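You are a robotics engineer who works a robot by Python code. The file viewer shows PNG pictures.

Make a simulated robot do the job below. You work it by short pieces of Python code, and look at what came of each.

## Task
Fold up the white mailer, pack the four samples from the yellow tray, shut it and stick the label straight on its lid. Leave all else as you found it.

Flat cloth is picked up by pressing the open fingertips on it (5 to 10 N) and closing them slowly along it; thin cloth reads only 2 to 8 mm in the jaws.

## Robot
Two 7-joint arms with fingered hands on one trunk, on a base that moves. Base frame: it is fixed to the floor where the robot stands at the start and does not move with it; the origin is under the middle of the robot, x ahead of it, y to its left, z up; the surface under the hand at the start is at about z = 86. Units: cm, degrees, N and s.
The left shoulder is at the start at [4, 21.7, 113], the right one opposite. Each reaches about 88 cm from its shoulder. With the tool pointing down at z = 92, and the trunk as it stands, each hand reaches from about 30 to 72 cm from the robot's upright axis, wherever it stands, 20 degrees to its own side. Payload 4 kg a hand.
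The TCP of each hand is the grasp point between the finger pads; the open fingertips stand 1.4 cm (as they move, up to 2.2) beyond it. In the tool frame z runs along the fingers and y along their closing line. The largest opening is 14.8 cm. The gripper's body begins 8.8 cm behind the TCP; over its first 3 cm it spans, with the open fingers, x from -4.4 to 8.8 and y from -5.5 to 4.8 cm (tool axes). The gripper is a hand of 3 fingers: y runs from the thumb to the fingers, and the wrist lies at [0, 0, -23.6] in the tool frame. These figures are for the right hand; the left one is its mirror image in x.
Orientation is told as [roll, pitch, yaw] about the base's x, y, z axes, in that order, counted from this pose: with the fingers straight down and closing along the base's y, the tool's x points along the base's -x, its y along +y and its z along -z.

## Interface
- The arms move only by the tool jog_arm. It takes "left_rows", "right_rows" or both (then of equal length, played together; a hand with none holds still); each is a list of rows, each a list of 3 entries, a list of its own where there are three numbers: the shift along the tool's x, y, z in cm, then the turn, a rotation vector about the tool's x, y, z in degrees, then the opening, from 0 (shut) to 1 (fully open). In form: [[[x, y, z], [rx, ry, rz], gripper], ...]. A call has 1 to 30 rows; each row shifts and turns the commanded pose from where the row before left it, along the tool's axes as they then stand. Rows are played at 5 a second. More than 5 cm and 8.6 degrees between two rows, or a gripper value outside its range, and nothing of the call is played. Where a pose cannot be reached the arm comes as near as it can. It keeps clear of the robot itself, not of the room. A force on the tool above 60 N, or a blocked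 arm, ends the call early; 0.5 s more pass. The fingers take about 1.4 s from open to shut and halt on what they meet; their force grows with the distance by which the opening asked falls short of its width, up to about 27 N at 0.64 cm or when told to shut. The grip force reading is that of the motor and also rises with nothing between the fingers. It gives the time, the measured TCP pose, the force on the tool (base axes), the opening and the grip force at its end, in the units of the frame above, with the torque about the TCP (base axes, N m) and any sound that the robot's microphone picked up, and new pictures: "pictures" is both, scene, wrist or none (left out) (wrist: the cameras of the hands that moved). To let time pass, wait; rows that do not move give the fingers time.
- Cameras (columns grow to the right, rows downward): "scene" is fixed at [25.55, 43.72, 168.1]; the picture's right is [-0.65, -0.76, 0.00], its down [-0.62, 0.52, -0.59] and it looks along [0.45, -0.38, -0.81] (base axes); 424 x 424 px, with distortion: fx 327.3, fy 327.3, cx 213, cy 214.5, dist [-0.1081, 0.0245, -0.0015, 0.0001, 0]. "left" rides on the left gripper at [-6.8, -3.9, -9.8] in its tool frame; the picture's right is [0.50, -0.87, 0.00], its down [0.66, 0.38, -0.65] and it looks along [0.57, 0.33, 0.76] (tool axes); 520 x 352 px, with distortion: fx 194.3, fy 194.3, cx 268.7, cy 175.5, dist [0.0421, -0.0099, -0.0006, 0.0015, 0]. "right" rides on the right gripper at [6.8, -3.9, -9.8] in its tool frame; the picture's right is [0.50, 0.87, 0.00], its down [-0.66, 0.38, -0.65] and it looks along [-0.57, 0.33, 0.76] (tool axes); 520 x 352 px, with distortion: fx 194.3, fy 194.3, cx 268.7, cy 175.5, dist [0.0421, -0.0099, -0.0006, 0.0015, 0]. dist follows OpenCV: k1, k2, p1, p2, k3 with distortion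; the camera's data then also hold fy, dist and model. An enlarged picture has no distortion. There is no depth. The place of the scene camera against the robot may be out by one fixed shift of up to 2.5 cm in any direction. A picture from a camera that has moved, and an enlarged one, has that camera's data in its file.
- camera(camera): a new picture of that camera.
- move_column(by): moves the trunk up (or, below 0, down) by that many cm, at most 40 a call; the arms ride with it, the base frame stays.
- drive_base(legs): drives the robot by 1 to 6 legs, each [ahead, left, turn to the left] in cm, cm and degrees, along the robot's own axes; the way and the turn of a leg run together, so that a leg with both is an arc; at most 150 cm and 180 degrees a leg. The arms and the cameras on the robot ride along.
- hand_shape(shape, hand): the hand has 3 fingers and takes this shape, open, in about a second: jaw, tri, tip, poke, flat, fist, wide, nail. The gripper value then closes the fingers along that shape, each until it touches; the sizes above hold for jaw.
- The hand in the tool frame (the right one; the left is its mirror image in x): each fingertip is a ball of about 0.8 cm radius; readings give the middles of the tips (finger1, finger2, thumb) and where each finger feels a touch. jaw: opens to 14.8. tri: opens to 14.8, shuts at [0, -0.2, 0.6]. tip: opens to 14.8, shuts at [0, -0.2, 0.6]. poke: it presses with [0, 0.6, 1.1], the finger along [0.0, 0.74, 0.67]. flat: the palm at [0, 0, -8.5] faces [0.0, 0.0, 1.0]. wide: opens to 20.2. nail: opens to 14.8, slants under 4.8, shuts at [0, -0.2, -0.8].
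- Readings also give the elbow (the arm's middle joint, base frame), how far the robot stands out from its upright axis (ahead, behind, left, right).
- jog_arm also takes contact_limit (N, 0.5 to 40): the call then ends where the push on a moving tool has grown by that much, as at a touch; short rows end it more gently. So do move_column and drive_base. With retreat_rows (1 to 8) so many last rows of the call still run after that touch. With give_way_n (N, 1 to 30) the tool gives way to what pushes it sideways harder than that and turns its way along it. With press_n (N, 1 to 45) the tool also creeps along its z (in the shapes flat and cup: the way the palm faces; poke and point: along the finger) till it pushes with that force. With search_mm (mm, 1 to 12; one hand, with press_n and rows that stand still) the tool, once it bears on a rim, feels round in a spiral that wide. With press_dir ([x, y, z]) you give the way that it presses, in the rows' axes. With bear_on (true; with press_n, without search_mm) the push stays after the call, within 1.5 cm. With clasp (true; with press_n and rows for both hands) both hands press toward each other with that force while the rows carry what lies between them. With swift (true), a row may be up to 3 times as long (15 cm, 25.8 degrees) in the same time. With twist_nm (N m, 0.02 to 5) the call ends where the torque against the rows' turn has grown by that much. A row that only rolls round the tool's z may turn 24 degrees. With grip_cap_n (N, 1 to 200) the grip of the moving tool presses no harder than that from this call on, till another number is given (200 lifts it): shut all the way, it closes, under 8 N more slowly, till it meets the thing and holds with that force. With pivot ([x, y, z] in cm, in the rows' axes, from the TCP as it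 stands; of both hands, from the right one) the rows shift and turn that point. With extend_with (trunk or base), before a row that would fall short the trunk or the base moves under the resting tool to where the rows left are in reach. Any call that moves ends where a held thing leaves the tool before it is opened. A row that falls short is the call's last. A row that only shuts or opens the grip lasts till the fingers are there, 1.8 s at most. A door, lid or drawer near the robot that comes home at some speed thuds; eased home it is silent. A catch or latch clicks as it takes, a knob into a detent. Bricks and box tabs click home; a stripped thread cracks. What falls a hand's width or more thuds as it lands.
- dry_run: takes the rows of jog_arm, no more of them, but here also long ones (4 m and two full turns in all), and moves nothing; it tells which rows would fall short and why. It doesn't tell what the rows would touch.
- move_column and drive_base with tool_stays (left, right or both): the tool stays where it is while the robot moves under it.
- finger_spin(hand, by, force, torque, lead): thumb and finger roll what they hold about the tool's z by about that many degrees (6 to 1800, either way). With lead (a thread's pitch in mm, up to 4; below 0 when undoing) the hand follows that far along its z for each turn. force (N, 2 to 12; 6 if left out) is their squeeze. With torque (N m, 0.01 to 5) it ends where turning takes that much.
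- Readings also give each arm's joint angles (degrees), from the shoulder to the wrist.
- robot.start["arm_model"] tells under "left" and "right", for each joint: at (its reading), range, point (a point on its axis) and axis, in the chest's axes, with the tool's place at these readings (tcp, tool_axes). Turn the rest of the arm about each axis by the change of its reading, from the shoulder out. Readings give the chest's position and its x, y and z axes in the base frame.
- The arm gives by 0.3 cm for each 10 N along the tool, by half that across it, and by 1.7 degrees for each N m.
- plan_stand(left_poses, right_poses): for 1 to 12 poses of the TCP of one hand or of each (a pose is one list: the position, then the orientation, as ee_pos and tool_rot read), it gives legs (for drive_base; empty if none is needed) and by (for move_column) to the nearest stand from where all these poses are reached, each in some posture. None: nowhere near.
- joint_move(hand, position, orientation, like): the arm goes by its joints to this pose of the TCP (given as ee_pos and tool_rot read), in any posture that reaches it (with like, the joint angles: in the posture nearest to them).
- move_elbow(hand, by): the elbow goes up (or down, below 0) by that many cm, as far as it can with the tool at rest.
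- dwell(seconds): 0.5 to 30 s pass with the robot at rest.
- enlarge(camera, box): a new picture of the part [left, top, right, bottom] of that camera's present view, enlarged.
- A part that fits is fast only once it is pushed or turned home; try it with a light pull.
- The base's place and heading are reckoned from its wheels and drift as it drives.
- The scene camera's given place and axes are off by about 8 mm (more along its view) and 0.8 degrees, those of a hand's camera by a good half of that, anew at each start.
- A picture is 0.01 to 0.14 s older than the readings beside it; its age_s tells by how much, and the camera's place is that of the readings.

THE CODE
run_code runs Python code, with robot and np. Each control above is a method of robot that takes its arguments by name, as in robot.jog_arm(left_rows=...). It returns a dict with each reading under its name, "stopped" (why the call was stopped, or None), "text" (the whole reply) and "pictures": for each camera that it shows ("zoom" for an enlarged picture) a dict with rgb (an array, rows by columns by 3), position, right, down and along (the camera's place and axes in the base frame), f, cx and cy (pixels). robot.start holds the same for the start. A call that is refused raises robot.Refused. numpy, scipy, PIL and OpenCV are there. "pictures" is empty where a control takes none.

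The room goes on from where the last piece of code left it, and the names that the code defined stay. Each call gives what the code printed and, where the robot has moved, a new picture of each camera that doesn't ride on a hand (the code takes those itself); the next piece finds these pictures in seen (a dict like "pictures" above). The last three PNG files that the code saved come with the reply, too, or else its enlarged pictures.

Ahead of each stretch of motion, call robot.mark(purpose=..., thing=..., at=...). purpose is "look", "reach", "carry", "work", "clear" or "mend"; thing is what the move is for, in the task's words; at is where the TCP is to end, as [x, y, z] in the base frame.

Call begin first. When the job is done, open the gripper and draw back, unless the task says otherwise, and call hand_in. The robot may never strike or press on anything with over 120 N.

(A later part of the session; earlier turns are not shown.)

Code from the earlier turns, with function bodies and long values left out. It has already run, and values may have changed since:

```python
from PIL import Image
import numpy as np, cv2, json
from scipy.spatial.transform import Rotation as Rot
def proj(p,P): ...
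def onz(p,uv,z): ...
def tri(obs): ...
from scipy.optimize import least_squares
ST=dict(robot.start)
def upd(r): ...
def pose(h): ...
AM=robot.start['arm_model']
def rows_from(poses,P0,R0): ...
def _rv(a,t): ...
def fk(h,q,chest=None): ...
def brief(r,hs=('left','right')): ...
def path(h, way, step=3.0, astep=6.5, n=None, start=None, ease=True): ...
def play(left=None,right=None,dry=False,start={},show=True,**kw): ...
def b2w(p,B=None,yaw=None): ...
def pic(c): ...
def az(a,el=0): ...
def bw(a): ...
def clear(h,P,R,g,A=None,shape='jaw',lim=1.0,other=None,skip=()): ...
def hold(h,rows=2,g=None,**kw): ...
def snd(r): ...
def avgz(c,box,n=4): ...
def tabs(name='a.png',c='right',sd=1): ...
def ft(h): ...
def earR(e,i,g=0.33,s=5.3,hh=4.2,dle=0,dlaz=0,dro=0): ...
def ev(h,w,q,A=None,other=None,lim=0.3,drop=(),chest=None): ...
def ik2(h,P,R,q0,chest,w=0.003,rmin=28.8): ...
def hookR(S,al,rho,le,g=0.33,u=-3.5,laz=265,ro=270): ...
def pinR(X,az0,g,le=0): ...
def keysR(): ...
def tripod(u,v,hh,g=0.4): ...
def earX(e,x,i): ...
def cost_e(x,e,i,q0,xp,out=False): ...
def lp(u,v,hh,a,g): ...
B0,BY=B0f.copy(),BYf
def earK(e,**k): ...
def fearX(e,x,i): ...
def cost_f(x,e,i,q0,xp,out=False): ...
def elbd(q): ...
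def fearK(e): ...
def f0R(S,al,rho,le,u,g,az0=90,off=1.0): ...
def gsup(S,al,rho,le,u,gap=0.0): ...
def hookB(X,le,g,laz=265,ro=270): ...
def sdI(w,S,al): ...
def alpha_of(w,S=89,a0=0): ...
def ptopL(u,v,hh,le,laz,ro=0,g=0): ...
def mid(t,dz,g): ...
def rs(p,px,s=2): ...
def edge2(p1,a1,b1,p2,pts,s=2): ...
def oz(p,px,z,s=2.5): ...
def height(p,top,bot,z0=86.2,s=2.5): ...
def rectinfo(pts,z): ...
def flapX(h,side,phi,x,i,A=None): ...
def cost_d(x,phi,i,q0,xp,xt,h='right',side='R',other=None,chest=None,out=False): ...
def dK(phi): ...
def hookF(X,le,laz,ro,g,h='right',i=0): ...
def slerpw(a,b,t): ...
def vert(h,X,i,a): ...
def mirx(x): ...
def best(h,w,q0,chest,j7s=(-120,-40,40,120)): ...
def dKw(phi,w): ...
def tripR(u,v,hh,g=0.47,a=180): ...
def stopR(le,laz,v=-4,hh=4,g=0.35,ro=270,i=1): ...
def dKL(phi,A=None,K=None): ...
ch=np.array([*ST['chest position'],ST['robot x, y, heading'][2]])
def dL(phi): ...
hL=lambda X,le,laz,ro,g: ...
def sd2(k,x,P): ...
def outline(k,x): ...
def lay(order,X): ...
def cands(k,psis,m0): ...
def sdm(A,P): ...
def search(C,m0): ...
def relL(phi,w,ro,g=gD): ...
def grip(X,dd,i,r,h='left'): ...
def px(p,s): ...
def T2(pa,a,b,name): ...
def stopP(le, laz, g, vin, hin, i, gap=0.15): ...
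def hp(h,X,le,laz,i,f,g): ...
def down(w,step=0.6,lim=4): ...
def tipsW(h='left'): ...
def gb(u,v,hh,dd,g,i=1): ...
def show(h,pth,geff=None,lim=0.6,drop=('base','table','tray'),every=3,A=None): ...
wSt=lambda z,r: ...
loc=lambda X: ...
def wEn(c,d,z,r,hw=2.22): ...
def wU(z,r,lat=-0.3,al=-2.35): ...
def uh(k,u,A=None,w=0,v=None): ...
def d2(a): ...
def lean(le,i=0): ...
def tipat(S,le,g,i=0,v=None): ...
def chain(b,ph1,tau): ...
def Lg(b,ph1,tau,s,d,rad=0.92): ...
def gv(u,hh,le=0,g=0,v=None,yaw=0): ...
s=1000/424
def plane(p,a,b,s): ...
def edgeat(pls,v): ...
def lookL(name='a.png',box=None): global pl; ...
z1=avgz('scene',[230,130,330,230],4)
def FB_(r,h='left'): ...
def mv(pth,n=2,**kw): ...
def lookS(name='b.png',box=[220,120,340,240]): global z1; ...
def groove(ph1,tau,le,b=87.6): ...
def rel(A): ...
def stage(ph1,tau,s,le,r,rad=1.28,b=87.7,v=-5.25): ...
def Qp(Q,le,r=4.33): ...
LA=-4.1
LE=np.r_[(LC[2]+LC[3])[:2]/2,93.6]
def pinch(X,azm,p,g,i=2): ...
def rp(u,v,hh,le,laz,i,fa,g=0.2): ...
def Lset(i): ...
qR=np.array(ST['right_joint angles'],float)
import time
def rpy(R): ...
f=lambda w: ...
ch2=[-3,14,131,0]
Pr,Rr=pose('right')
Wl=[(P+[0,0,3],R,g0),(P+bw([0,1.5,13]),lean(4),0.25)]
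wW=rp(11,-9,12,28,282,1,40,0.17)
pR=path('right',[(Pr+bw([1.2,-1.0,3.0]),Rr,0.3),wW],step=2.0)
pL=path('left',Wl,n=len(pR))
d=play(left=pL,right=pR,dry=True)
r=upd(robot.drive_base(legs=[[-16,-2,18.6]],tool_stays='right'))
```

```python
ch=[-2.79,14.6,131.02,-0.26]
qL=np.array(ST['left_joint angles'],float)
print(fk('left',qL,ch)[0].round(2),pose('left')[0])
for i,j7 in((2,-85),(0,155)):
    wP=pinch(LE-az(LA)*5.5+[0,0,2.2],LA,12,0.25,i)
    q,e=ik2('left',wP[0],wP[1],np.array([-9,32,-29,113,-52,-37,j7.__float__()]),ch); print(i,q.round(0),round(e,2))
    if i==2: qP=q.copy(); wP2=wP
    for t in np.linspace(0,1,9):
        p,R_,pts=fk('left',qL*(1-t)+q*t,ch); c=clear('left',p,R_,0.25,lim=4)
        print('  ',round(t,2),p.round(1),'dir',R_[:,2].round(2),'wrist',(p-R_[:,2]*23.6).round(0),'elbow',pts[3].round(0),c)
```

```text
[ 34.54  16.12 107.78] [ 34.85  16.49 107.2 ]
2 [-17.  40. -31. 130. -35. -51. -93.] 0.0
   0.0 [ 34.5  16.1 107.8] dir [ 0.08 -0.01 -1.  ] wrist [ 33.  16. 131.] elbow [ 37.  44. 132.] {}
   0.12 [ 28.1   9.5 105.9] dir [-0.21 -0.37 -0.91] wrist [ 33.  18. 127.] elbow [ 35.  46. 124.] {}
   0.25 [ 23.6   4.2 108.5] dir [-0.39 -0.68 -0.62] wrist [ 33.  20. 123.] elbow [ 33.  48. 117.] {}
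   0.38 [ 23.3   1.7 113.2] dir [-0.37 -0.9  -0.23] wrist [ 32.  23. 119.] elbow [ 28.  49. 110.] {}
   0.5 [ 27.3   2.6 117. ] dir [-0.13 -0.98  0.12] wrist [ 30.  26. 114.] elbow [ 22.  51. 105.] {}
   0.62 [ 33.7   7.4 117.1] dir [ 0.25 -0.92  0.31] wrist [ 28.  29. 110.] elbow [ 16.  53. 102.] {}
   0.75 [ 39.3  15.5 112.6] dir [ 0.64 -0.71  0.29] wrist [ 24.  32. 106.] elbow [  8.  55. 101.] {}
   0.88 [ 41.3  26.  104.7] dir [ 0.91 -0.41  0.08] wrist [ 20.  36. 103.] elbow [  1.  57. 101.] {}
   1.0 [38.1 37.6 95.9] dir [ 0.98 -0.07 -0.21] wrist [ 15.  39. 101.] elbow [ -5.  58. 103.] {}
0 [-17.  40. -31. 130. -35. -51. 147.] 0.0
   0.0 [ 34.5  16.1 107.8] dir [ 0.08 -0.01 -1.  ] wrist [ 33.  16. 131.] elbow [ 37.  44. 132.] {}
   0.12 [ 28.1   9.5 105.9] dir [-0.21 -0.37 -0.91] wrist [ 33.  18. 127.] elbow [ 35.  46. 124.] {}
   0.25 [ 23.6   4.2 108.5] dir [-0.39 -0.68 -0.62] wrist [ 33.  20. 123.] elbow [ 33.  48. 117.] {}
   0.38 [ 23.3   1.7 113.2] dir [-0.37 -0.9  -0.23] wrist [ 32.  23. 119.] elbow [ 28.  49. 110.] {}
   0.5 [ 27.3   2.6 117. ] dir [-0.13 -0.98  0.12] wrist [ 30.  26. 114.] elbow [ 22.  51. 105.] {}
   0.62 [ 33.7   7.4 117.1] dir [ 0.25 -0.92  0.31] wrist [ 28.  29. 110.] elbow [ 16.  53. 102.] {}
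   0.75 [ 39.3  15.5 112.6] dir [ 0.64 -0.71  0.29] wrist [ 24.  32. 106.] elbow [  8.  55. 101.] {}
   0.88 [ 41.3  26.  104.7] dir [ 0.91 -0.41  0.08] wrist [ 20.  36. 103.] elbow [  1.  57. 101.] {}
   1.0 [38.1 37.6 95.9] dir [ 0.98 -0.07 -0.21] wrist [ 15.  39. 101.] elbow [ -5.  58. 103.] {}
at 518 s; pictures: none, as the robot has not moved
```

```python
P,R=pose('left')
for i in(2,0,1):
    Ls=Lset(i); wP=pinch(LE-az(LA)*5.5+[0,0,2.2],LA,12,0.25,i)
    print('finger',i,'turn',np.degrees(Rot.from_matrix(R.T@wP[1]).magnitude()).round(0))
    a=path('left',[wP],n=16,ease=False)
    b=path('left',Ls[1:5],n=12,start=wP,ease=False)
    d=play(left=a+b,dry=True)
    q=qL.copy(); out=[]
    for k,w in enumerate(a+b):
        q,e=ik2('left',w[0],w[1],q,ch,w=0.01)
        if k%4==3: print('   ',k,q.round(0),round(e,1))
```

```text
finger 2 turn 91.0
left hand would fall short: row 8, 9, 10, 11, 12, 13, 14, 15, 16, 17, 18, 19, 20, 21, 22, 23, 24, 25, 26, 27, 28 (row 8: joint 3, 4, 5 at its end (1 is at the shoulder); short by 1.1 cm and 4.0 degrees; another posture of the arm reaches the last pose; with extend_with the robot looks for a place from which the rows are in reach)
left fingertips at the last pose, as now bent (base frame): [[52.2, 7.2, 94.6], [50.3, 3.1, 94.6], [52.4, 4.6, 98.3]]
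    3 [  96.   18. -108.  135. -149.  109.  126.] 0.0
    7 [ 112.   -3. -145.  142. -162.   94.  157.] 1.5
    11 [ 106.   -3. -145.  137. -162.  108.  139.] 8.0
    15 [ 102.    2. -145.  132. -162.  110.  122.] 15.3
    19 [ 108.    5. -145.  127. -162.  101.  117.] 15.3
    23 [ 108.  -19. -145.  111. -162.   92.  122.] 10.4
    27 [ 101.  -20. -145.   95. -162.   69.  116.] 7.2
finger 0 turn 178.0
left hand would fall short: row 10, 11, 12, 13, 14, 15, 16, 17, 18, 19, 20, 21, 22, 23, 24, 25, 26, 27, 28 (row 10: joint 3, 5 at its end (1 is at the shoulder); short by 0.5 cm and 3.0 degrees; another posture of the arm reaches the last pose; with extend_with the robot looks for a place from which the rows are in reach)
left fingertips at the last pose, as now bent (base frame): [[52.4, 4.6, 98.2], [52.2, 7.2, 94.6], [50.3, 3.1, 94.6]]
    3 [ 102.    5. -114.  120. -131.  111.   95.] 0.0
    7 [ 105.  -13. -139.  127. -144.  113.   83.] 0.0
    11 [  98.  -11. -145.  130. -162.  128.   45.] 6.3
    15 [ 102.    2. -145.  132. -162.  110.    2.] 15.3
    19 [ 108.    5. -145.  127. -162.  101.   -3.] 15.3
    23 [ 108.  -19. -145.  111. -162.   92.    2.] 10.4
    27 [ 101.  -20. -145.   95. -162.   69.   -4.] 7.2
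finger 1 turn 94.0
left hand would fall short: row 6, 7, 8, 9, 10, 11, 12, 13, 14, 15, 16, 17, 18, 19, 20, 21, 22, 23, 24, 25, 26, 27, 28 (row 6: joint 4, 5 at its end (1 is at the shoulder); short by 0.8 cm and 3.0 degrees; another posture of the arm reaches the last pose; with extend_with the robot looks for a place from which the rows are in reach)
left fingertips at the last pose, as now bent (base frame): [[50.3, 3.1, 94.6], [52.4, 4.6, 98.3], [52.2, 7.2, 94.6]]
    3 [  83.   32.  -95.  140. -155.  104.  143.] 0.0
    7 [  89.   46. -112.  142. -162.   79.  165.] 4.0
    11 [ -20.    9.    7.  139. -162.   65.   75.] 3.6
    15 [ -27.    8.    4.  128. -162.   26.   98.] 1.2
    19 [ -17.   10.    0.  123. -162.   24.  101.] 1.4
    23 [   1.   10.  -24.  110. -162.   25.  102.] 5.2
    27 [  15.    5.  -35.   95. -162.   34.  104.] 5.9
at 518 s; pictures: scene
```

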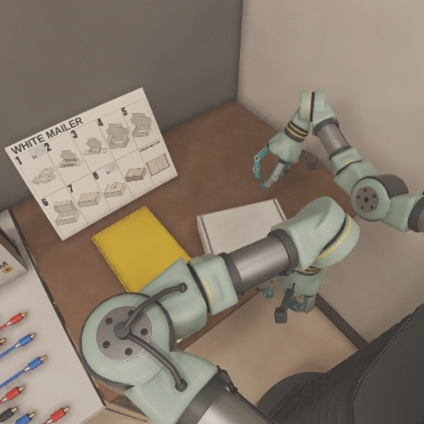

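```python
lo,hi=np.array(AM['left']['range']).T
def optpath(qa,qb,n=9,wj=0.05,wr=0.12):
    x0=np.array([qa*(1-t)+qb*t for t in np.linspace(0,1,n+2)[1:-1]]).ravel()
    def f(x):
        Q=np.vstack([qa,x.reshape(-1,7),qb]); K=[fk('left',q,ch) for q in Q]; e=[]
        for a,b,qa_,qb_ in zip(K,K[1:],Q,Q[1:]):
            e+=list(b[0]-a[0])+list(np.degrees(Rot.from_matrix(a[1].T@b[1]).as_rotvec())*wr)+list((qb_-qa_)*wj)
        for p,R_,pts in K[1:-1]:
            w=p-R_[:,2]*23.6; e+=[3*max(29-np.hypot(*(pts[3]-ch[:3])[:2]),0),3*max(28-np.hypot(*(w-ch[:3])[:2]),0),2*max(96-p[2],0),2*max(p[0]-39-max(p[2]-99,0),0)]
        return np.array(e)
    s_=least_squares(f,np.clip(x0,np.tile(lo+5,n),np.tile(hi-9,n)),bounds=(np.tile(lo+4,n),np.tile(hi-8,n)),max_nfev=15)
    return np.vstack([qa,s_.x.reshape(-1,7),qb]),s_.cost
t0=time.time()
Q,c=optpath(qL,qP); print(c,time.time()-t0)
for q in Q:
    p,R_,pts=fk('left',q,ch); print(q.round(0),p.round(1),R_[:,2].round(2))
```

```text
64.93290210965203 6.46495246887207
[  92.   17.  -92.  121. -128.  108.  123.] [ 34.5  16.1 107.8] [ 0.08 -0.01 -1.  ]
[  84.   29.  -88.  130. -134.   99.  111.] [ 35.1  18.5 106.5] [ 0.14 -0.21 -0.97]
[  74.   42.  -82.  135. -137.   86.   97.] [ 35.6  20.8 105.3] [ 0.18 -0.41 -0.9 ]
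[  62.   52.  -75.  135. -135.   70.   80.] [ 36.   23.1 104. ] [ 0.23 -0.57 -0.79]
[  48.   60.  -67.  133. -127.   51.   61.] [ 36.4  25.4 102.8] [ 0.28 -0.69 -0.66]
[  35.   66.  -61.  128. -115.   32.   39.] [ 36.8  27.6 101.5] [ 0.35 -0.78 -0.52]
[ 22.  68. -57. 125. -97.  13.  13.] [ 37.1  29.8 100.3] [ 0.45 -0.81 -0.38]
[ 11.  68. -53. 124. -76.  -4. -15.] [37.3 31.9 99.1] [ 0.61 -0.75 -0.27]
[ -0.  64. -48. 126. -57. -21. -42.] [37.6 33.8 98. ] [ 0.78 -0.59 -0.21]
[-11.  55. -40. 128. -42. -37. -68.] [37.8 35.7 96.9] [ 0.91 -0.36 -0.2 ]
[-17.  40. -31. 130. -35. -51. -93.] [38.1 37.6 95.9] [ 0.98 -0.07 -0.21]
at 518 s; pictures: none, as the robot has not moved
```

```python
from scipy.interpolate import CubicSpline
def jpath(Q,n,g0_,g1_,ease=True):
    cs=CubicSpline(np.linspace(0,1,len(Q)),Q); u=np.linspace(0,1,n+1)[1:]
    if ease: u=u-0.3*np.sin(2*np.pi*u)/(2*np.pi)
    P0,R0=pose('left'); p0,r0,_=fk('left',Q[0],ch); dR=Rot.from_matrix(R0@r0.T).as_rotvec(); out=[]
    for t in u:
        p,R_,_=fk('left',cs(t),ch); out.append((p+(P0-p0)*(1-t),Rot.from_rotvec(dR*(1-t)).as_matrix()@R_,g0_))
    return out
a=jpath(Q,22,0.25,0.25); Ls=Lset(2)
print(max(np.linalg.norm(r_[1]) for r_ in rows_from(a,*pose('left'))))
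d=play(left=a+[Ls[1],Ls[2],Ls[3],Ls[4]],dry=True)
d=play(left=a,dry=True)
```

```text
8.561064990408612
left hand would fall short: row 25, 26 (row 25: the arm would meet the robot's body; short by 28.9 cm and 19.0 degrees; another posture of the arm reaches the last pose; with extend_with the robot looks for a place from which the rows are in reach)
left fingertips at the last pose, as now bent (base frame): [[52.1, 7.1, 94.6], [50.2, 3.0, 94.6], [52.4, 4.6, 98.2]]
every row is in reach
left fingertips at the last pose, as now bent (base frame): [[38.6, 39.8, 94.6], [38.2, 35.4, 94.6], [39.2, 37.6, 98.4]]
at 518 s; pictures: scene
```

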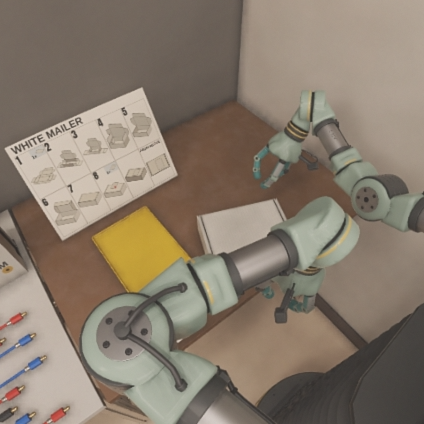

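```python
a16=jpath(Q,18,0.25,0.25,ease=False)
def carry(x1,z1_,pz): 
    return [Ls[1],pinch(LE+az(LA)*1.1+[x1*0.3,0,5],LA,8,0),pinch([45+x1,27,z1_],-12,pz,0),pinch([48+x1*0.7,15,z1_],-20,pz,0),Ls[3],Ls[4]]
for x1,z1_,pz in[(0,99,10),(6,101,15),(10,102,20)]:
    C=carry(x1,z1_,pz); print(x1); d=play(left=a16+C,dry=True)
    q=qP.copy()
    for w in C:
        q,e=ik2('left',w[0],w[1],q,ch); p,R_,pts=fk('left',q,ch); print('    ',q.round(0),round(e,1),pts[3].round(0))
```

```text
0
left hand would fall short: row 21, 22, 23, 24 (row 21: the arm would meet the robot's body; short by 9.4 cm and 7.0 degrees; another posture of the arm reaches the last pose; with extend_with the robot looks for a place from which the rows are in reach)
left fingertips at the last pose, as now bent (base frame): [[52.1, 7.2, 94.6], [50.2, 3.1, 94.6], [52.4, 4.6, 98.2]]
     [ -9.  33. -31. 113. -52. -39. -83.] 0.0 [ -1.  55. 100.]
     [ -5.  39. -34. 125. -30. -52. -94.] 0.0 [  1.  58. 102.]
     [   3.   32.  -44.  127.  -22.  -57. -104.] 0.0 [ 5. 54. 99.]
     [  13.   20.  -53.  117.  -19.  -56. -110.] 0.0 [11. 46. 97.]
     [  23.    7.  -57.  103.  -14.  -56. -114.] 0.0 [16. 38. 98.]
     [  24.    7.  -57.  101.   -5.  -61. -116.] 0.0 [17. 38. 98.]
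6
left hand would fall short: row 21, 22, 23, 24 (row 21: the arm would meet the robot's body; short by 9.6 cm and 9.0 degrees; another posture of the arm reaches the last pose; with extend_with the robot looks for a place from which the rows are in reach)
left fingertips at the last pose, as now bent (base frame): [[52.1, 7.1, 94.6], [50.2, 3.1, 94.6], [52.4, 4.6, 98.2]]
     [ -9.  33. -31. 113. -52. -39. -83.] 0.0 [ -1.  55. 100.]
     [ -2.  39. -34. 123. -28. -51. -94.] 0.0 [  3.  58. 102.]
     [  16.   32.  -45.  123.   -2.  -65. -108.] 0.0 [ 12.  54. 101.]
     [  23.   19.  -53.  115.   -2.  -65. -113.] 0.0 [16. 46. 99.]
     [  24.    8.  -59.  103.  -14.  -57. -111.] 0.0 [17. 39. 98.]
     [  25.    8.  -59.  101.   -5.  -62. -114.] 0.0 [18. 38. 99.]
10
left hand would fall short: row 21, 22, 23, 24 (row 21: the arm would meet the robot's body; short by 12.5 cm and 15.0 degrees; another posture of the arm reaches the last pose; with extend_with the robot looks for a place from which the rows are in reach)
left fingertips at the last pose, as now bent (base frame): [[52.1, 7.1, 94.6], [50.2, 3.1, 94.6], [52.4, 4.6, 98.2]]
     [ -9.  33. -31. 113. -52. -39. -83.] 0.0 [ -1.  55. 100.]
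     [  1.  38. -35. 121. -27. -51. -94.] 0.0 [  4.  58. 102.]
     [  25.   31.  -45.  119.   11.  -70. -111.] 0.0 [ 16.  53. 103.]
     [  30.   19.  -52.  113.   10.  -71. -114.] 0.0 [ 20.  46. 101.]
     [  25.    9.  -61.  103.  -14.  -58. -109.] 0.0 [18. 39. 99.]
     [  26.    8.  -61.  101.   -5.  -63. -111.] 0.0 [18. 39. 99.]
at 518 s; pictures: scene
```

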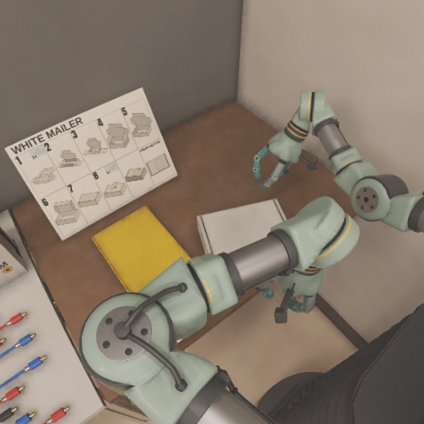

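```python
for sg in(1,-1):
    probe=[(wP2[0],wP2[1]@_rv([0,0,1],np.radians(sg*k)),0.25) for k in range(30,301,30)]
    d=robot.dry_run(left_rows=rows_from(a16+probe,*pose('left'))); print(sg,d['text'].split('\n')[0][:220])
for k in(3,4,5):
    L=0; pv=None; mx=0
    for qa,qb in((Q[0],Q[k]),(Q[k],Q[-1])):
        for t in np.linspace(0,1,8):
            p,R_,pts=fk('left',qa*(1-t)+qb*t,ch)
            if pv is not None: L+=np.linalg.norm(p-pv)
            pv=p
            if k==4: print(p.round(1),clear('left',p,R_,0.25,lim=4))
    print(k,L)
```

```text
1 left hand would fall short: row 23, 24, 25, 26, 27, 28 (row 23: joint 5, 7 at its end (1 is at the shoulder); short by 0.1 cm and 7.0 degrees; another posture of the arm reaches the last pose; with extend_with the robot 
-1 left hand would fall short: row 26, 27, 28 (row 26: the arm would meet the robot's body; short by 0.1 cm and 29.0 degrees; another posture of the arm reaches the last pose; with extend_with the robot looks for a place fr
3 60.77468705840332
[ 34.5  16.1 107.8] {}
[ 34.7  15.9 106.2] {}
[ 35.   16.1 105.1] {}
[ 35.5  16.9 104.2] {}
[ 35.9  18.3 103.5] {}
[ 36.3  20.3 103. ] {}
[ 36.5  22.7 102.8] {}
[ 36.4  25.4 102.8] {}
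[ 36.4  25.4 102.8] {}
[ 33.8  20.3 105.1] {}
[ 33.2  17.6 108.3] {}
[ 34.5  17.6 110.9] {}
[ 37.2  20.2 111.4] {}
[ 39.8  25.  109. ] {}
[ 40.5  31.1 103.5] {}
[38.1 37.6 95.9] {}
4 54.48558136848264
5 48.54136017255027
at 518 s; pictures: scene
```

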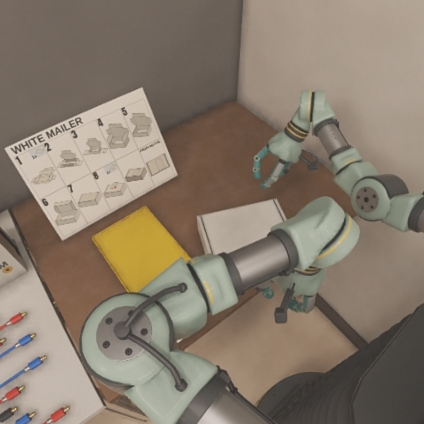

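```python
def seglen(qa,qb,pr_=False):
    P_=np.array([fk('left',qa*(1-t)+qb*t,ch)[0] for t in np.linspace(0,1,8)])
    if pr_: print(P_.round(1))
    return np.linalg.norm(np.diff(P_,axis=0),axis=1).sum()
print(seglen(Q[0],Q[-1]))
for k in(5,6,7,8): print(k,seglen(Q[0],Q[k]).round(1),seglen(Q[k],Q[-1]).round(1))
from scipy.optimize import minimize
def cost(q):
    p,R_,pts=fk('left',q,ch); w=p-R_[:,2]*23.6
    return seglen(Q[0],q)+seglen(q,Q[-1])+0.04*(np.linalg.norm(q-Q[0])+np.linalg.norm(q-Q[-1]))+3*max(29-np.hypot(*(w-ch[:3])[:2]),0)+2*max(99-p[2],0)+2*max(p[0]-42,0)
m=minimize(cost,Q[6],method='L-BFGS-B',bounds=list(zip(lo+6,hi-10)),options=dict(maxiter=25)); qM=m.x; print(qM.round(0),m.fun)
print(seglen(Q[0],qM,True),seglen(qM,Q[-1],True)); print(fk('left',qM,ch)[1][:,2].round(2),fk('left',qM,ch)[2][3].round(0))
```

```text
74.33555556091949
5 17.4 31.2
6 22.6 21.3
7 29.1 12.8
8 40.0 6.5
[ 25.  64. -51. 118. -65.  25.  -7.] 53.32532928721149
[[ 34.5  16.1 107.8]
 [ 32.   14.7 105.8]
 [ 30.5  13.7 105.1]
 [ 30.4  13.7 105.2]
 [ 31.7  15.  105.5]
 [ 34.1  18.  105.3]
 [ 36.9  22.6 104.6]
 [ 39.5  28.8 103.3]]
[[ 39.5  28.8 103.3]
 [ 40.3  27.3 103.8]
 [ 41.   26.9 104. ]
 [ 41.6  27.5 103.6]
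 [ 41.9  29.1 102.7]
 [ 41.5  31.4 101. ]
 [ 40.3  34.3  98.7]
 [ 38.1  37.6  95.9]]
23.481906401580734 17.049408964919568
[ 0.37 -0.88 -0.29] [ 10.  68. 115.]
at 518 s; pictures: none, as the robot has not moved
```

```python
pl=pic('left'); pr=pic('right')
cands={'startL':robot.start['pictures'].get('left'),'startR':robot.start['pictures'].get('right'),'nowL':pl,'nowR':pr}
for k,v in list(globals().items()):
    if isinstance(v,dict) and 'rgb' in v and 'position' in v and k not in('pl','pr','v','p'): cands[k]=v
pts_=np.array([[10,70,115],[10,70,60],[10,70,0],[-5,60,0],[25,70,0]],float)
for k,p_ in cands.items():
    if p_ is None: continue
    uv=proj(p_,pts_); H_,W_=p_['rgb'].shape[:2]; ok=(uv[:,0]>0)&(uv[:,0]<W_)&(uv[:,1]>0)&(uv[:,1]<H_)
    if ok.any(): print(k,np.round(p_['position']),ok,uv.round(0).tolist())
Image.fromarray(cands['startL']['rgb']).resize((1040,704),Image.LANCZOS).save('a.png')
Image.fromarray(cands['startR']['rgb']).resize((1040,704),Image.LANCZOS).save('b.png')
```

```text
startL [ 50.   9. 111.] [False  True  True  True  True] [[103.0, 439.0], [190.0, 214.0], [218.0, 139.0], [244.0, 150.0], [202.0, 120.0]]
startR [ 48. -35. 110.] [False False  True False  True] [[nan, nan], [nan, nan], [501.0, 56.0], [531.0, 6.0], [466.0, 85.0]]
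L0 [ 50.   9. 111.] [False  True  True  True  True] [[103.0, 439.0], [190.0, 214.0], [218.0, 139.0], [244.0, 150.0], [202.0, 120.0]]
Rz3 [ 48. -35. 110.] [False False  True  True  True] [[4612.0, 1121.0], [840.0, 209.0], [441.0, 113.0], [498.0, 17.0], [377.0, 168.0]]
L1 [ 59.  12. 111.] [False  True  True  True  True] [[187.0, 436.0], [227.0, 225.0], [242.0, 150.0], [266.0, 158.0], [226.0, 134.0]]
Lraw [ 77.   1. 102.] [False False  True  True  True] [[nan, nan], [281.0, 377.0], [277.0, 255.0], [304.0, 259.0], [260.0, 242.0]]
Lf [ 77.   1. 103.] [False False  True  True  True] [[nan, nan], [281.0, 383.0], [277.0, 258.0], [304.0, 262.0], [260.0, 246.0]]
Ra [ 38. -16. 102.] [False False False False  True] [[nan, nan], [613.0, 281.0], [566.0, 124.0], [653.0, 92.0], [503.0, 129.0]]
L1f [ 59.  12. 111.] [False  True  True  True  True] [[186.0, 441.0], [227.0, 227.0], [242.0, 153.0], [267.0, 160.0], [226.0, 137.0]]
pl_step [ 77.  32. 101.] [False False False  True False] [[nan, nan], [nan, nan], [58.0, -27.0], [60.0, 26.0], [87.0, -52.0]]
at 518 s; pictures: a.png, b.png
```

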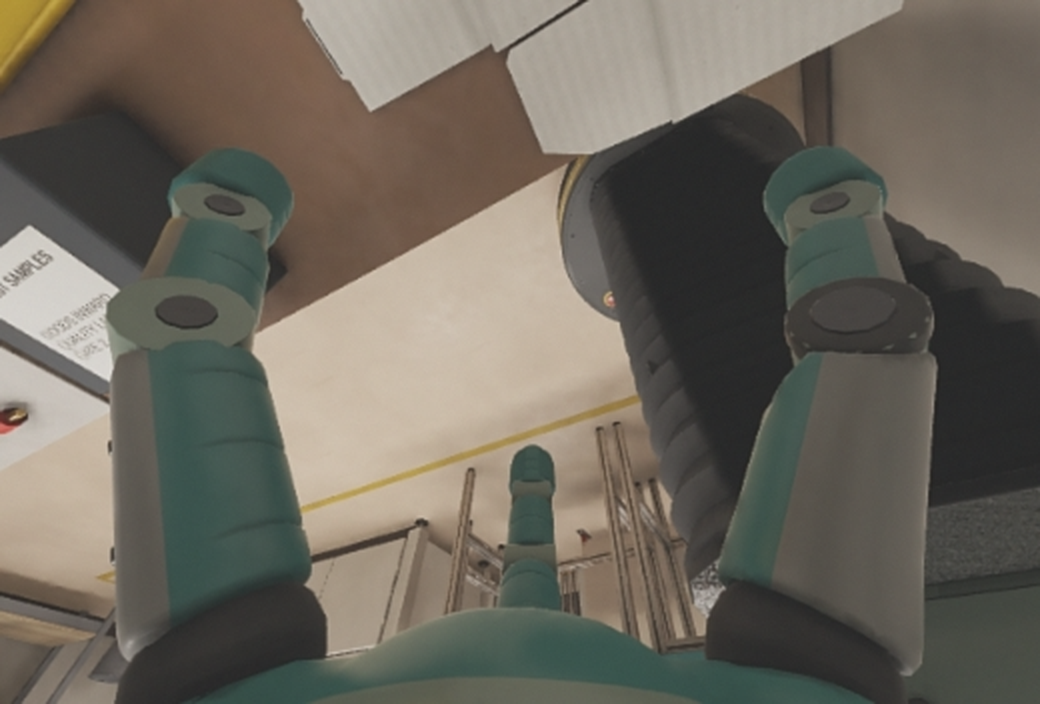

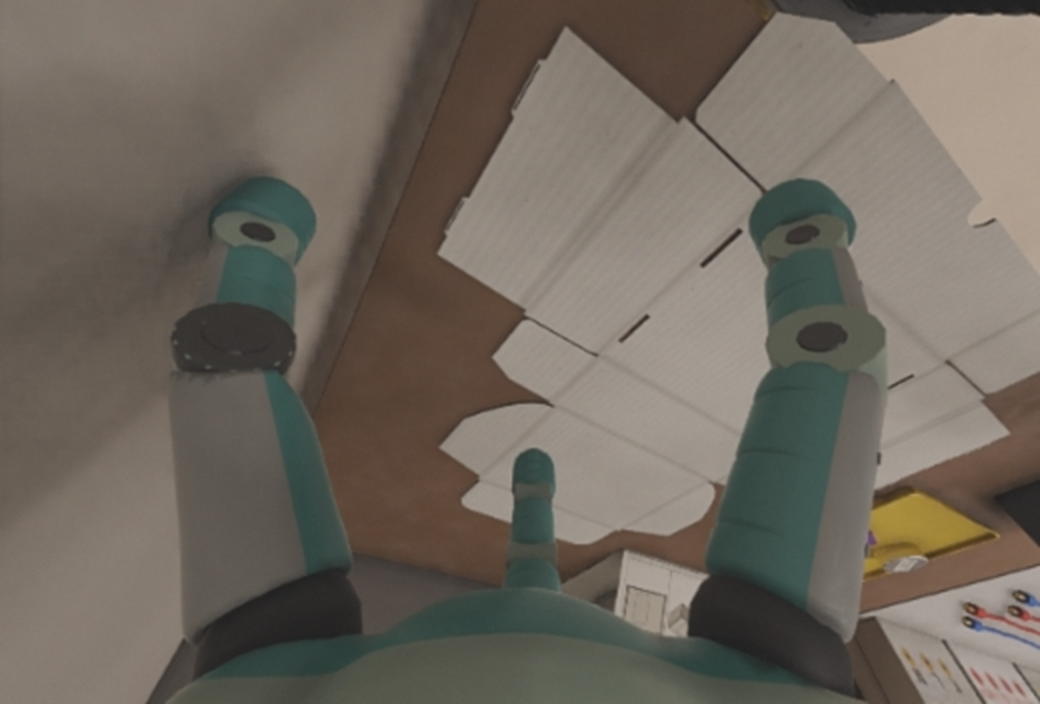

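```python
def jm(w,like):
    r=upd(robot.joint_move(hand='left',position=np.round(w[0],2).tolist(),orientation=rpy(w[1]).round(2).tolist(),like=np.round(like,1).tolist())); brief(r,['left']); return r
p,R_,_=fk('left',qM,ch)
r=jm((p,R_),qM)
if not r['stopped']:
    r=jm(wP2,qP)
lookL(); lookS(box=[120,280,220,380])
print(tipsW('left'))
```

```text
t 521.7 stopped: None
  left [39.56, 28.71, 103.3] [-52.0, 62.2, 57.3] F [-0.5, 0.7, 0.5] gap 3.67 grip 0.0 q [25.6, 63.5, -51.3, 118.6, -66.4, 25.1, -5.3] elbow [10.06, 68.11, 115.16]
  > stops so far: 3
t 524.2 stopped: None
  left [38.14, 37.49, 95.99] [-78.2, 0.2, 85.9] F [0.6, 0.5, -1.3] gap 3.67 grip 0.1 q [-16.7, 39.2, -31.1, 130.2, -34.7, -50.8, -93.6] elbow [-5.62, 57.92, 101.95]
  > stops so far: 3
[[38.63 39.74 94.61]
 [38.28 35.19 94.56]
 [39.17 37.39 98.44]]
at 524 s; pictures: scene, a.png, b.png
```

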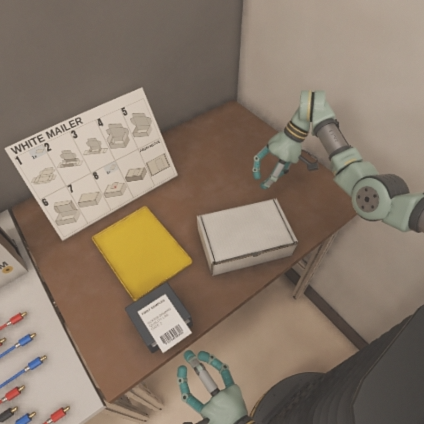

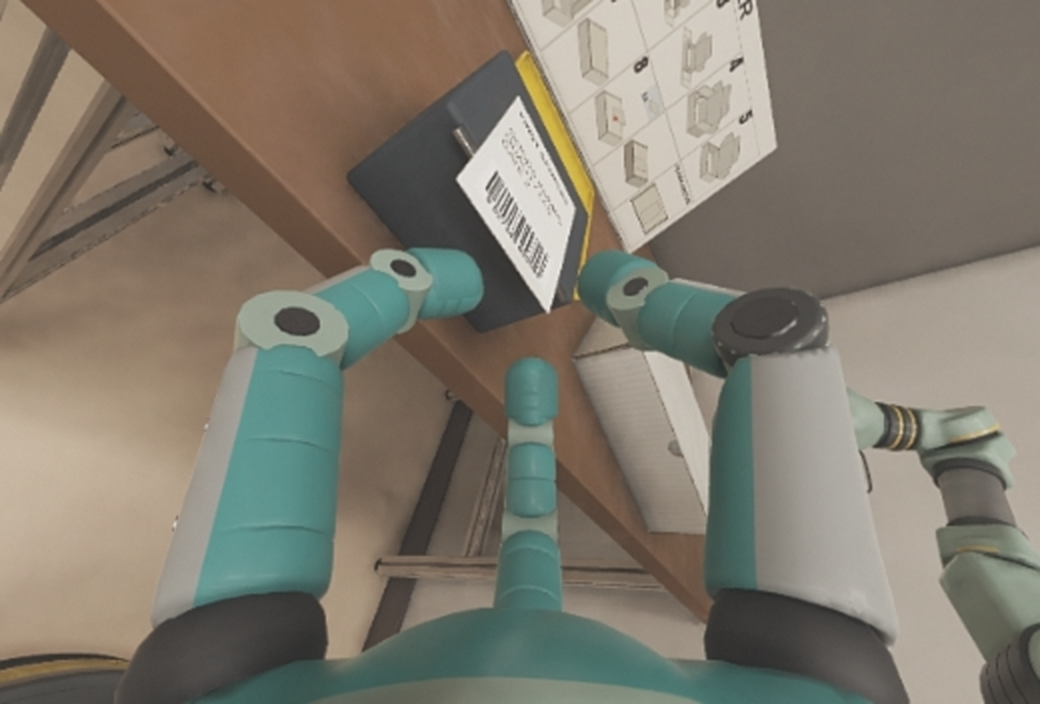

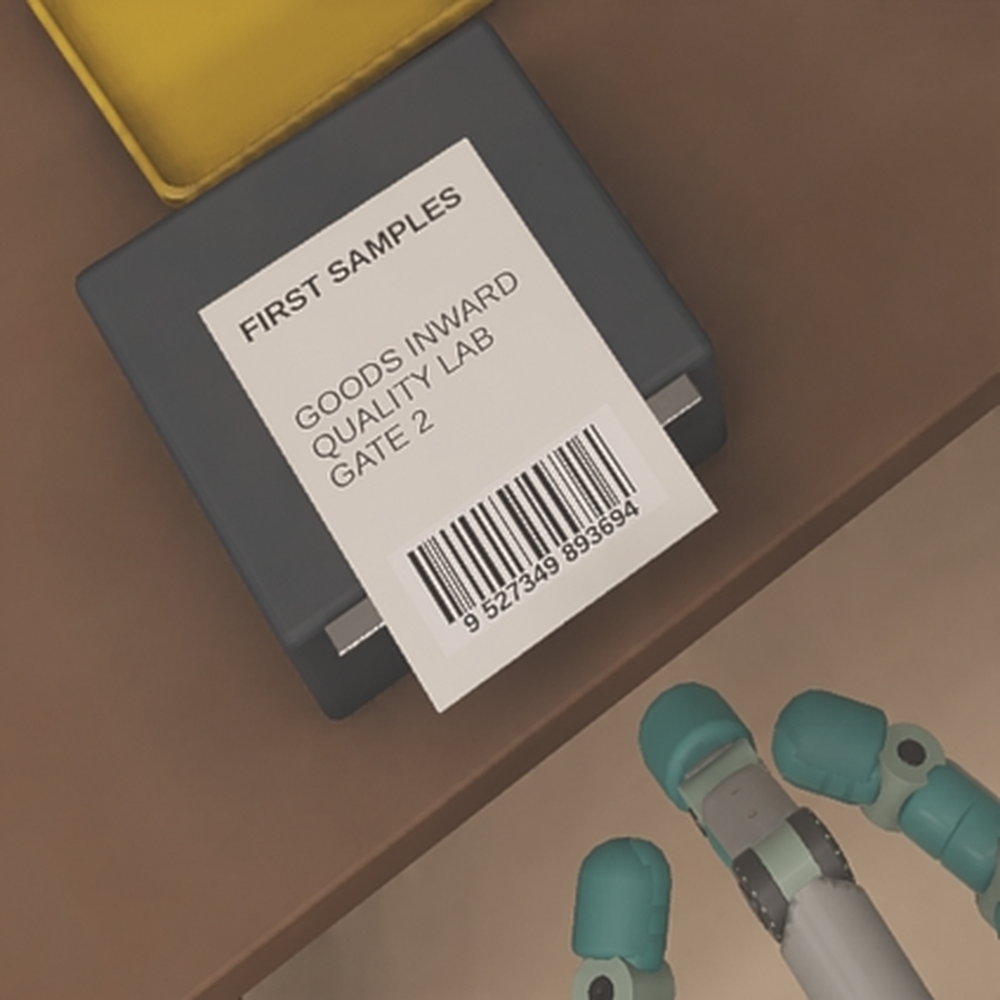

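```python
zh=avgz('left',[215,40,305,165],4); print(zh['rgb'].shape)
def corners(z,guess,s_,thr=None,win=14):
    # straight-edge fit of a bright quad near the guessed corners
    g=cv2.GaussianBlur(z['rgb'].astype(np.float32).mean(2),(0,0),0.8); C=np.array([px(q,s_) for q in guess]); L=[]
    from scipy.ndimage import map_coordinates as mc
    for a,b in zip(C,np.roll(C,-1,0)):
        t=(b-a)/np.linalg.norm(b-a); n=np.array([-t[1],t[0]]); P_=[]
        for f_ in np.linspace(0.1,0.9,25):
            o=np.arange(-win,win+.01,0.25)/3; X=a+(b-a)*f_+o[:,None]*n; v=mc(g,[X[:,1],X[:,0]],order=1); dv=np.abs(np.gradient(v)); k=dv.argmax(); P_.append(X[k])
        P_=np.array(P_); l=cv2.fitLine(P_.astype(np.float32),cv2.DIST_HUBER,0.3,0.01,0.01).ravel(); L.append(l)
    out=[]
    for l1,l2 in zip(np.roll(L,1,0),L):
        t=np.linalg.solve(np.c_[l1[:2],-l2[:2]],l2[2:]-l1[2:]); out.append(l1[2:]+t[0]*l1[:2])
    return np.array(out)
cs_=corners(z1,[(467,138),(199,313),(441,713),(718,510)],s)
gh=[proj(zh,np.array(rs(pl,q,2)[0])+rs(pl,q,2)[1]*20) for q in[(575,207),(518,96),(456,180),(548,312)]]
chh=corners(zh,gh,1); print(np.round(gh),chh.round(1))
for a_,b_ in zip(cs_,chh): X,e=tri([(z1,a_),(zh,b_)]); print(X.round(2),np.round(e,2),'hand@93.6',onz(zh,b_,93.6).round(2),'scene@93.6',onz(z1,a_,93.6).round(2))
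im=np.ascontiguousarray(np.array(Image.fromarray(z1['rgb']).resize((1000,1000),Image.LANCZOS)))
for X in tipsW('left'):
    uv=(proj(z1,X)+.5)*s-.5; rr=np.linalg.norm(proj(z1,X+np.array(z1['right'])*0.95)-proj(z1,X))*s; cv2.circle(im,tuple(uv.round().astype(int)),int(rr),(255,0,0),1)
Image.fromarray(im).save('b.png'); Image.fromarray(zh['rgb'].astype(np.uint8)).resize((zh['rgb'].shape[1]*2,zh['rgb'].shape[0]*2),Image.LANCZOS).save('a.png')
```

```text
(353, 520, 3)
[[338. 176.]
 [256.  21.]
 [168. 138.]
 [299. 326.]] [[339.1 178.4]
 [257.6  21.2]
 [168.4 137.9]
 [301.2 331.8]]
[55.26 32.68 93.77] [0.11 0.11] hand@93.6 [55.82 32.54 93.6 ] scene@93.6 [55.28 32.56 93.6 ]
[55.75 40.23 93.8 ] [0.12 0.12] hand@93.6 [56.41 40.24 93.6 ] scene@93.6 [55.81 40.11 93.6 ]
[44.48 40.97 93.6 ] [0.06 0.06] hand@93.6 [44.5  41.03 93.6 ] scene@93.6 [44.47 40.91 93.6 ]
[43.94 33.37 93.6 ] [0.02 0.02] hand@93.6 [43.95 33.39 93.6 ] scene@93.6 [43.92 33.36 93.6 ]
at 524 s; pictures: b.png, a.png
```

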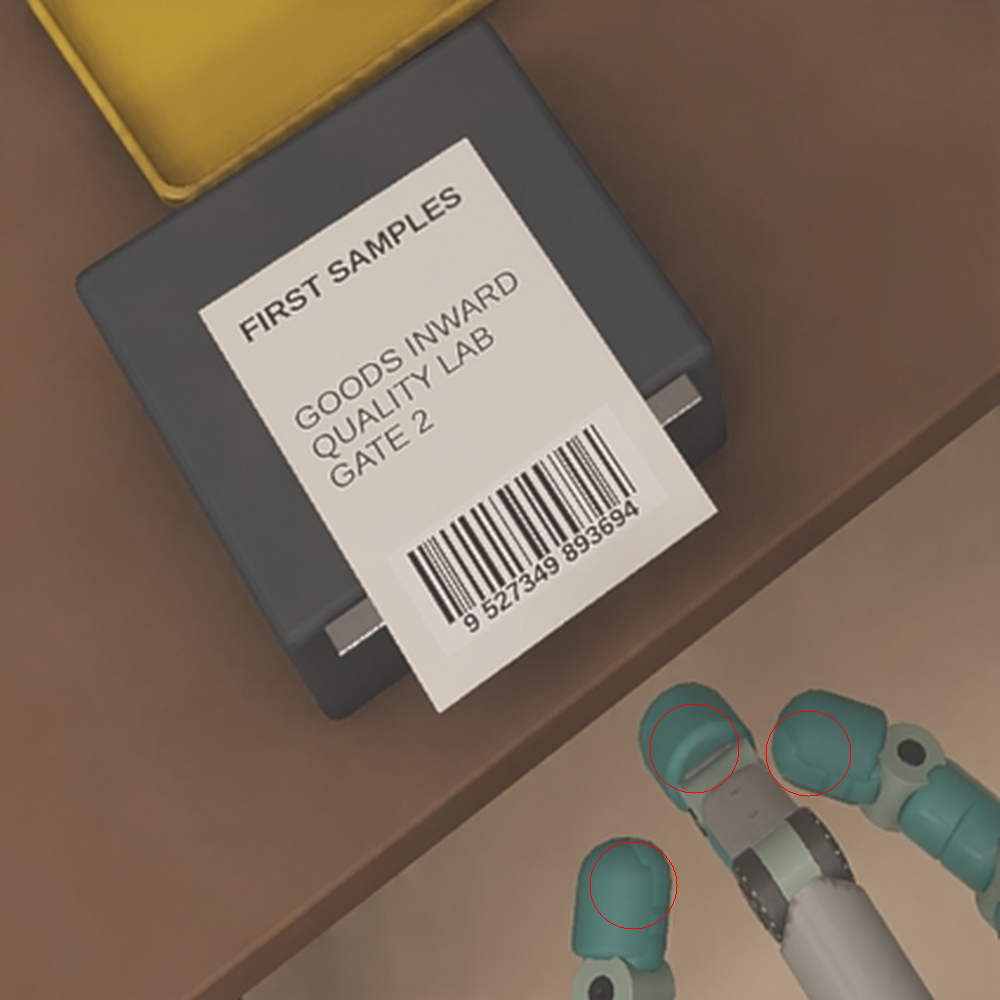

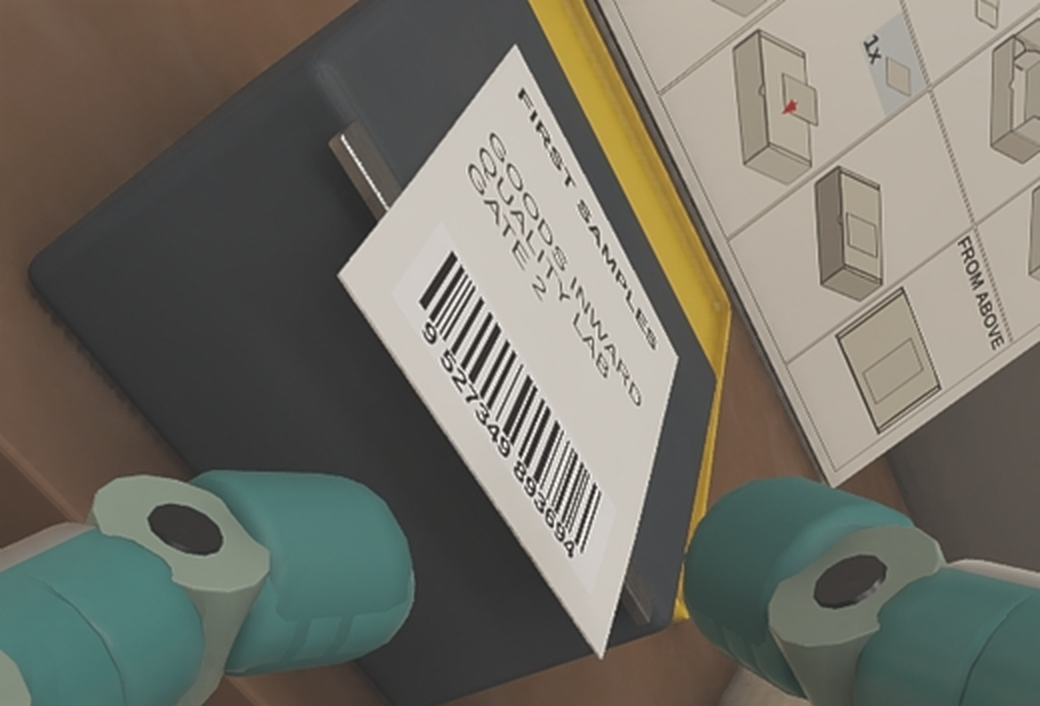

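```python
LE=np.array([44.21,37.17,93.6]); LA=-3.9
GP=LE+az(LA)*1.05+[0,0,-0.15]
gO=(2.1-0.8)/7.4
W=[pinch(GP-az(LA)*2.8+[0,0,0.15],LA,5,gO),pinch(GP,LA,3,gO)]
pth=path('left',W,step=1.3)
C=[pinch(GP+[-1,0,3.5],LA,5,0),pinch([45.5,27,99.5],-11,9,0),pinch([48,14,100],-20,11,0),pinch(b2w([-4.6,-2,13]),BY,12,0),pinch(b2w([-4.6,-2,9.6]),BY,17,0),pinch(b2w([-10,-2,11.5]),BY,17,0)]
d=play(left=pth+path('left',C,n=20,start=W[-1]),dry=True)
print(clear('left',*W[-1],lim=1.0))
if 'every row is in reach' in d['text']:
    r=play(left=pth,contact_limit=5); print(tipsW('left'))
    lookL(); lookS(box=[120,280,220,380])
```

```text
every row is in reach
left fingertips at the last pose, as now bent (base frame): [[47.3, 9.5, 96.3], [45.4, 5.3, 96.2], [47.4, 6.9, 100.0]]
{'f0-label': 0.3, 'tip0-label': -0.1, 'f1-label': 0.3, 'tip1-label': -0.1, 'tip2-label': 0.7}
t 528.1 stopped: None
  left [44.57, 37.22, 93.59] [-86.6, -0.3, 86.0] F [-0.2, -0.6, -0.8] gap 2.64 grip 0.0 q [-9.5, 31.3, -29.5, 112.4, -57.1, -36.8, -81.3] elbow [-2.49, 53.9, 98.8]
  > left joints allow a turn about the tool's z of: [170.0, -300.0]
  > stops so far: 3
[[45.26 39.   92.5 ]
 [44.99 35.33 92.36]
 [45.34 37.15 95.65]]
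at 528 s; pictures: scene, a.png, b.png
```

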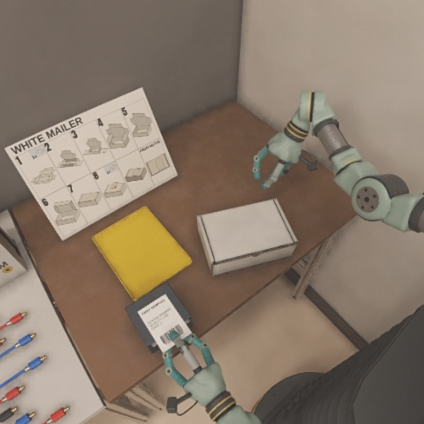

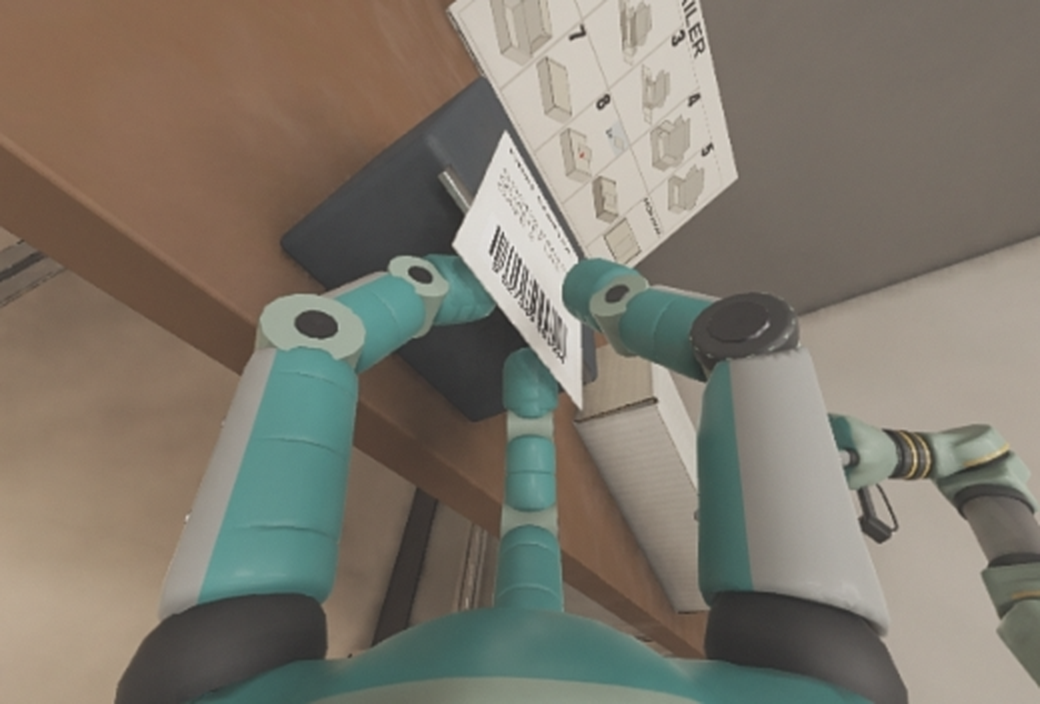

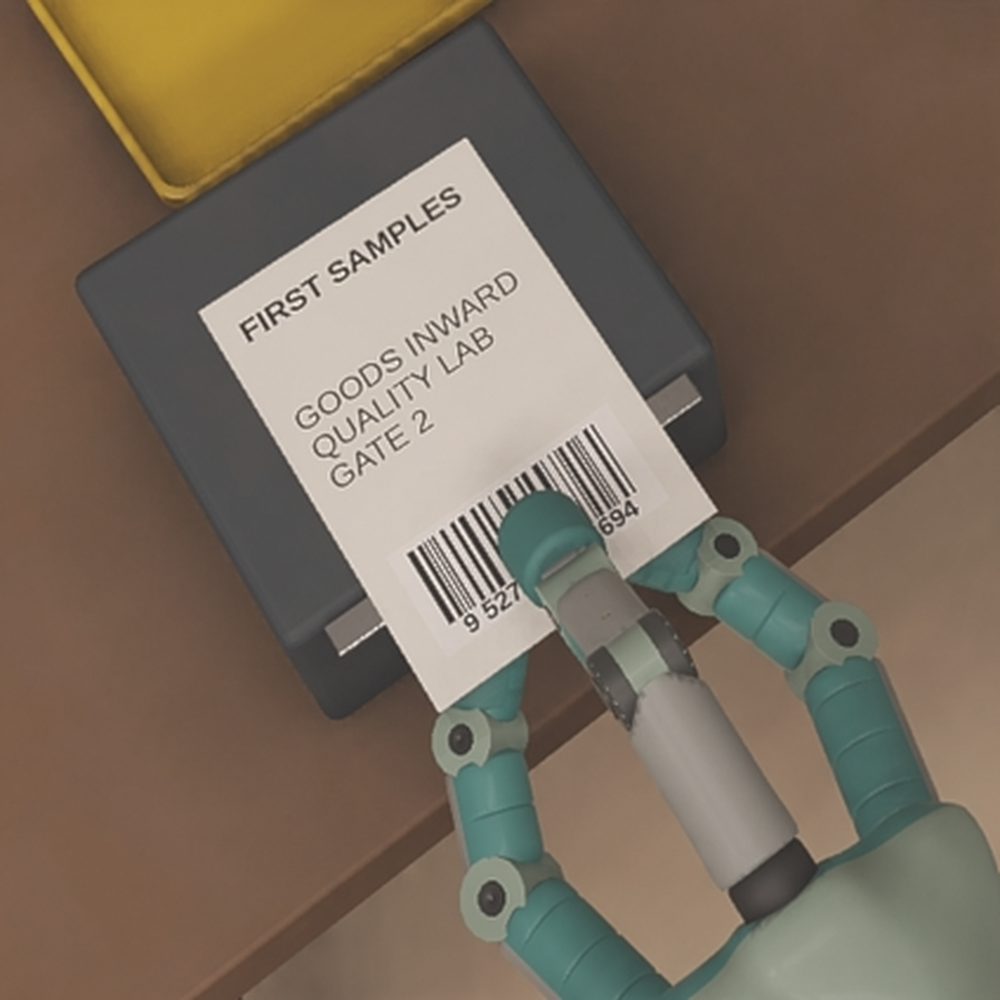

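```python
r=hold('left',rows=4,g=0.0,grip_cap_n=9)
print(ST['left_fingertips'],tipsW('left'))
lookL(); lookS(box=[120,280,220,380])
```

```text
t 529.9 stopped: None
  left [44.71, 37.26, 93.43] [-86.6, -0.3, 86.0] F [1.0, 0.6, 0.7] gap 0.0 grip 9.2 q [-9.4, 31.4, -29.4, 112.3, -57.2, -36.7, -81.2] elbow [-2.49, 53.9, 98.8]
  > left_mean force: [-0.21, 0.1, 0.08]
  > left_touch: [[-0.24, 0.07, 0.55], [0.32, 0.06, 0.52], [0.06, -0.24, 0.66]]
  > right_mean force: [-0.03, -0.09, -0.01]
  > left joints allow a turn about the tool's z of: [170.0, -300.0]
  > stops so far: 3
[[-0.68, 0.46, 0.53], [0.59, 0.52, 0.45], [-0.04, -0.76, 0.61]] [[45.26 37.91 92.94]
 [45.09 36.65 92.88]
 [45.36 37.25 94.15]]
at 530 s; pictures: scene, a.png, b.png
```

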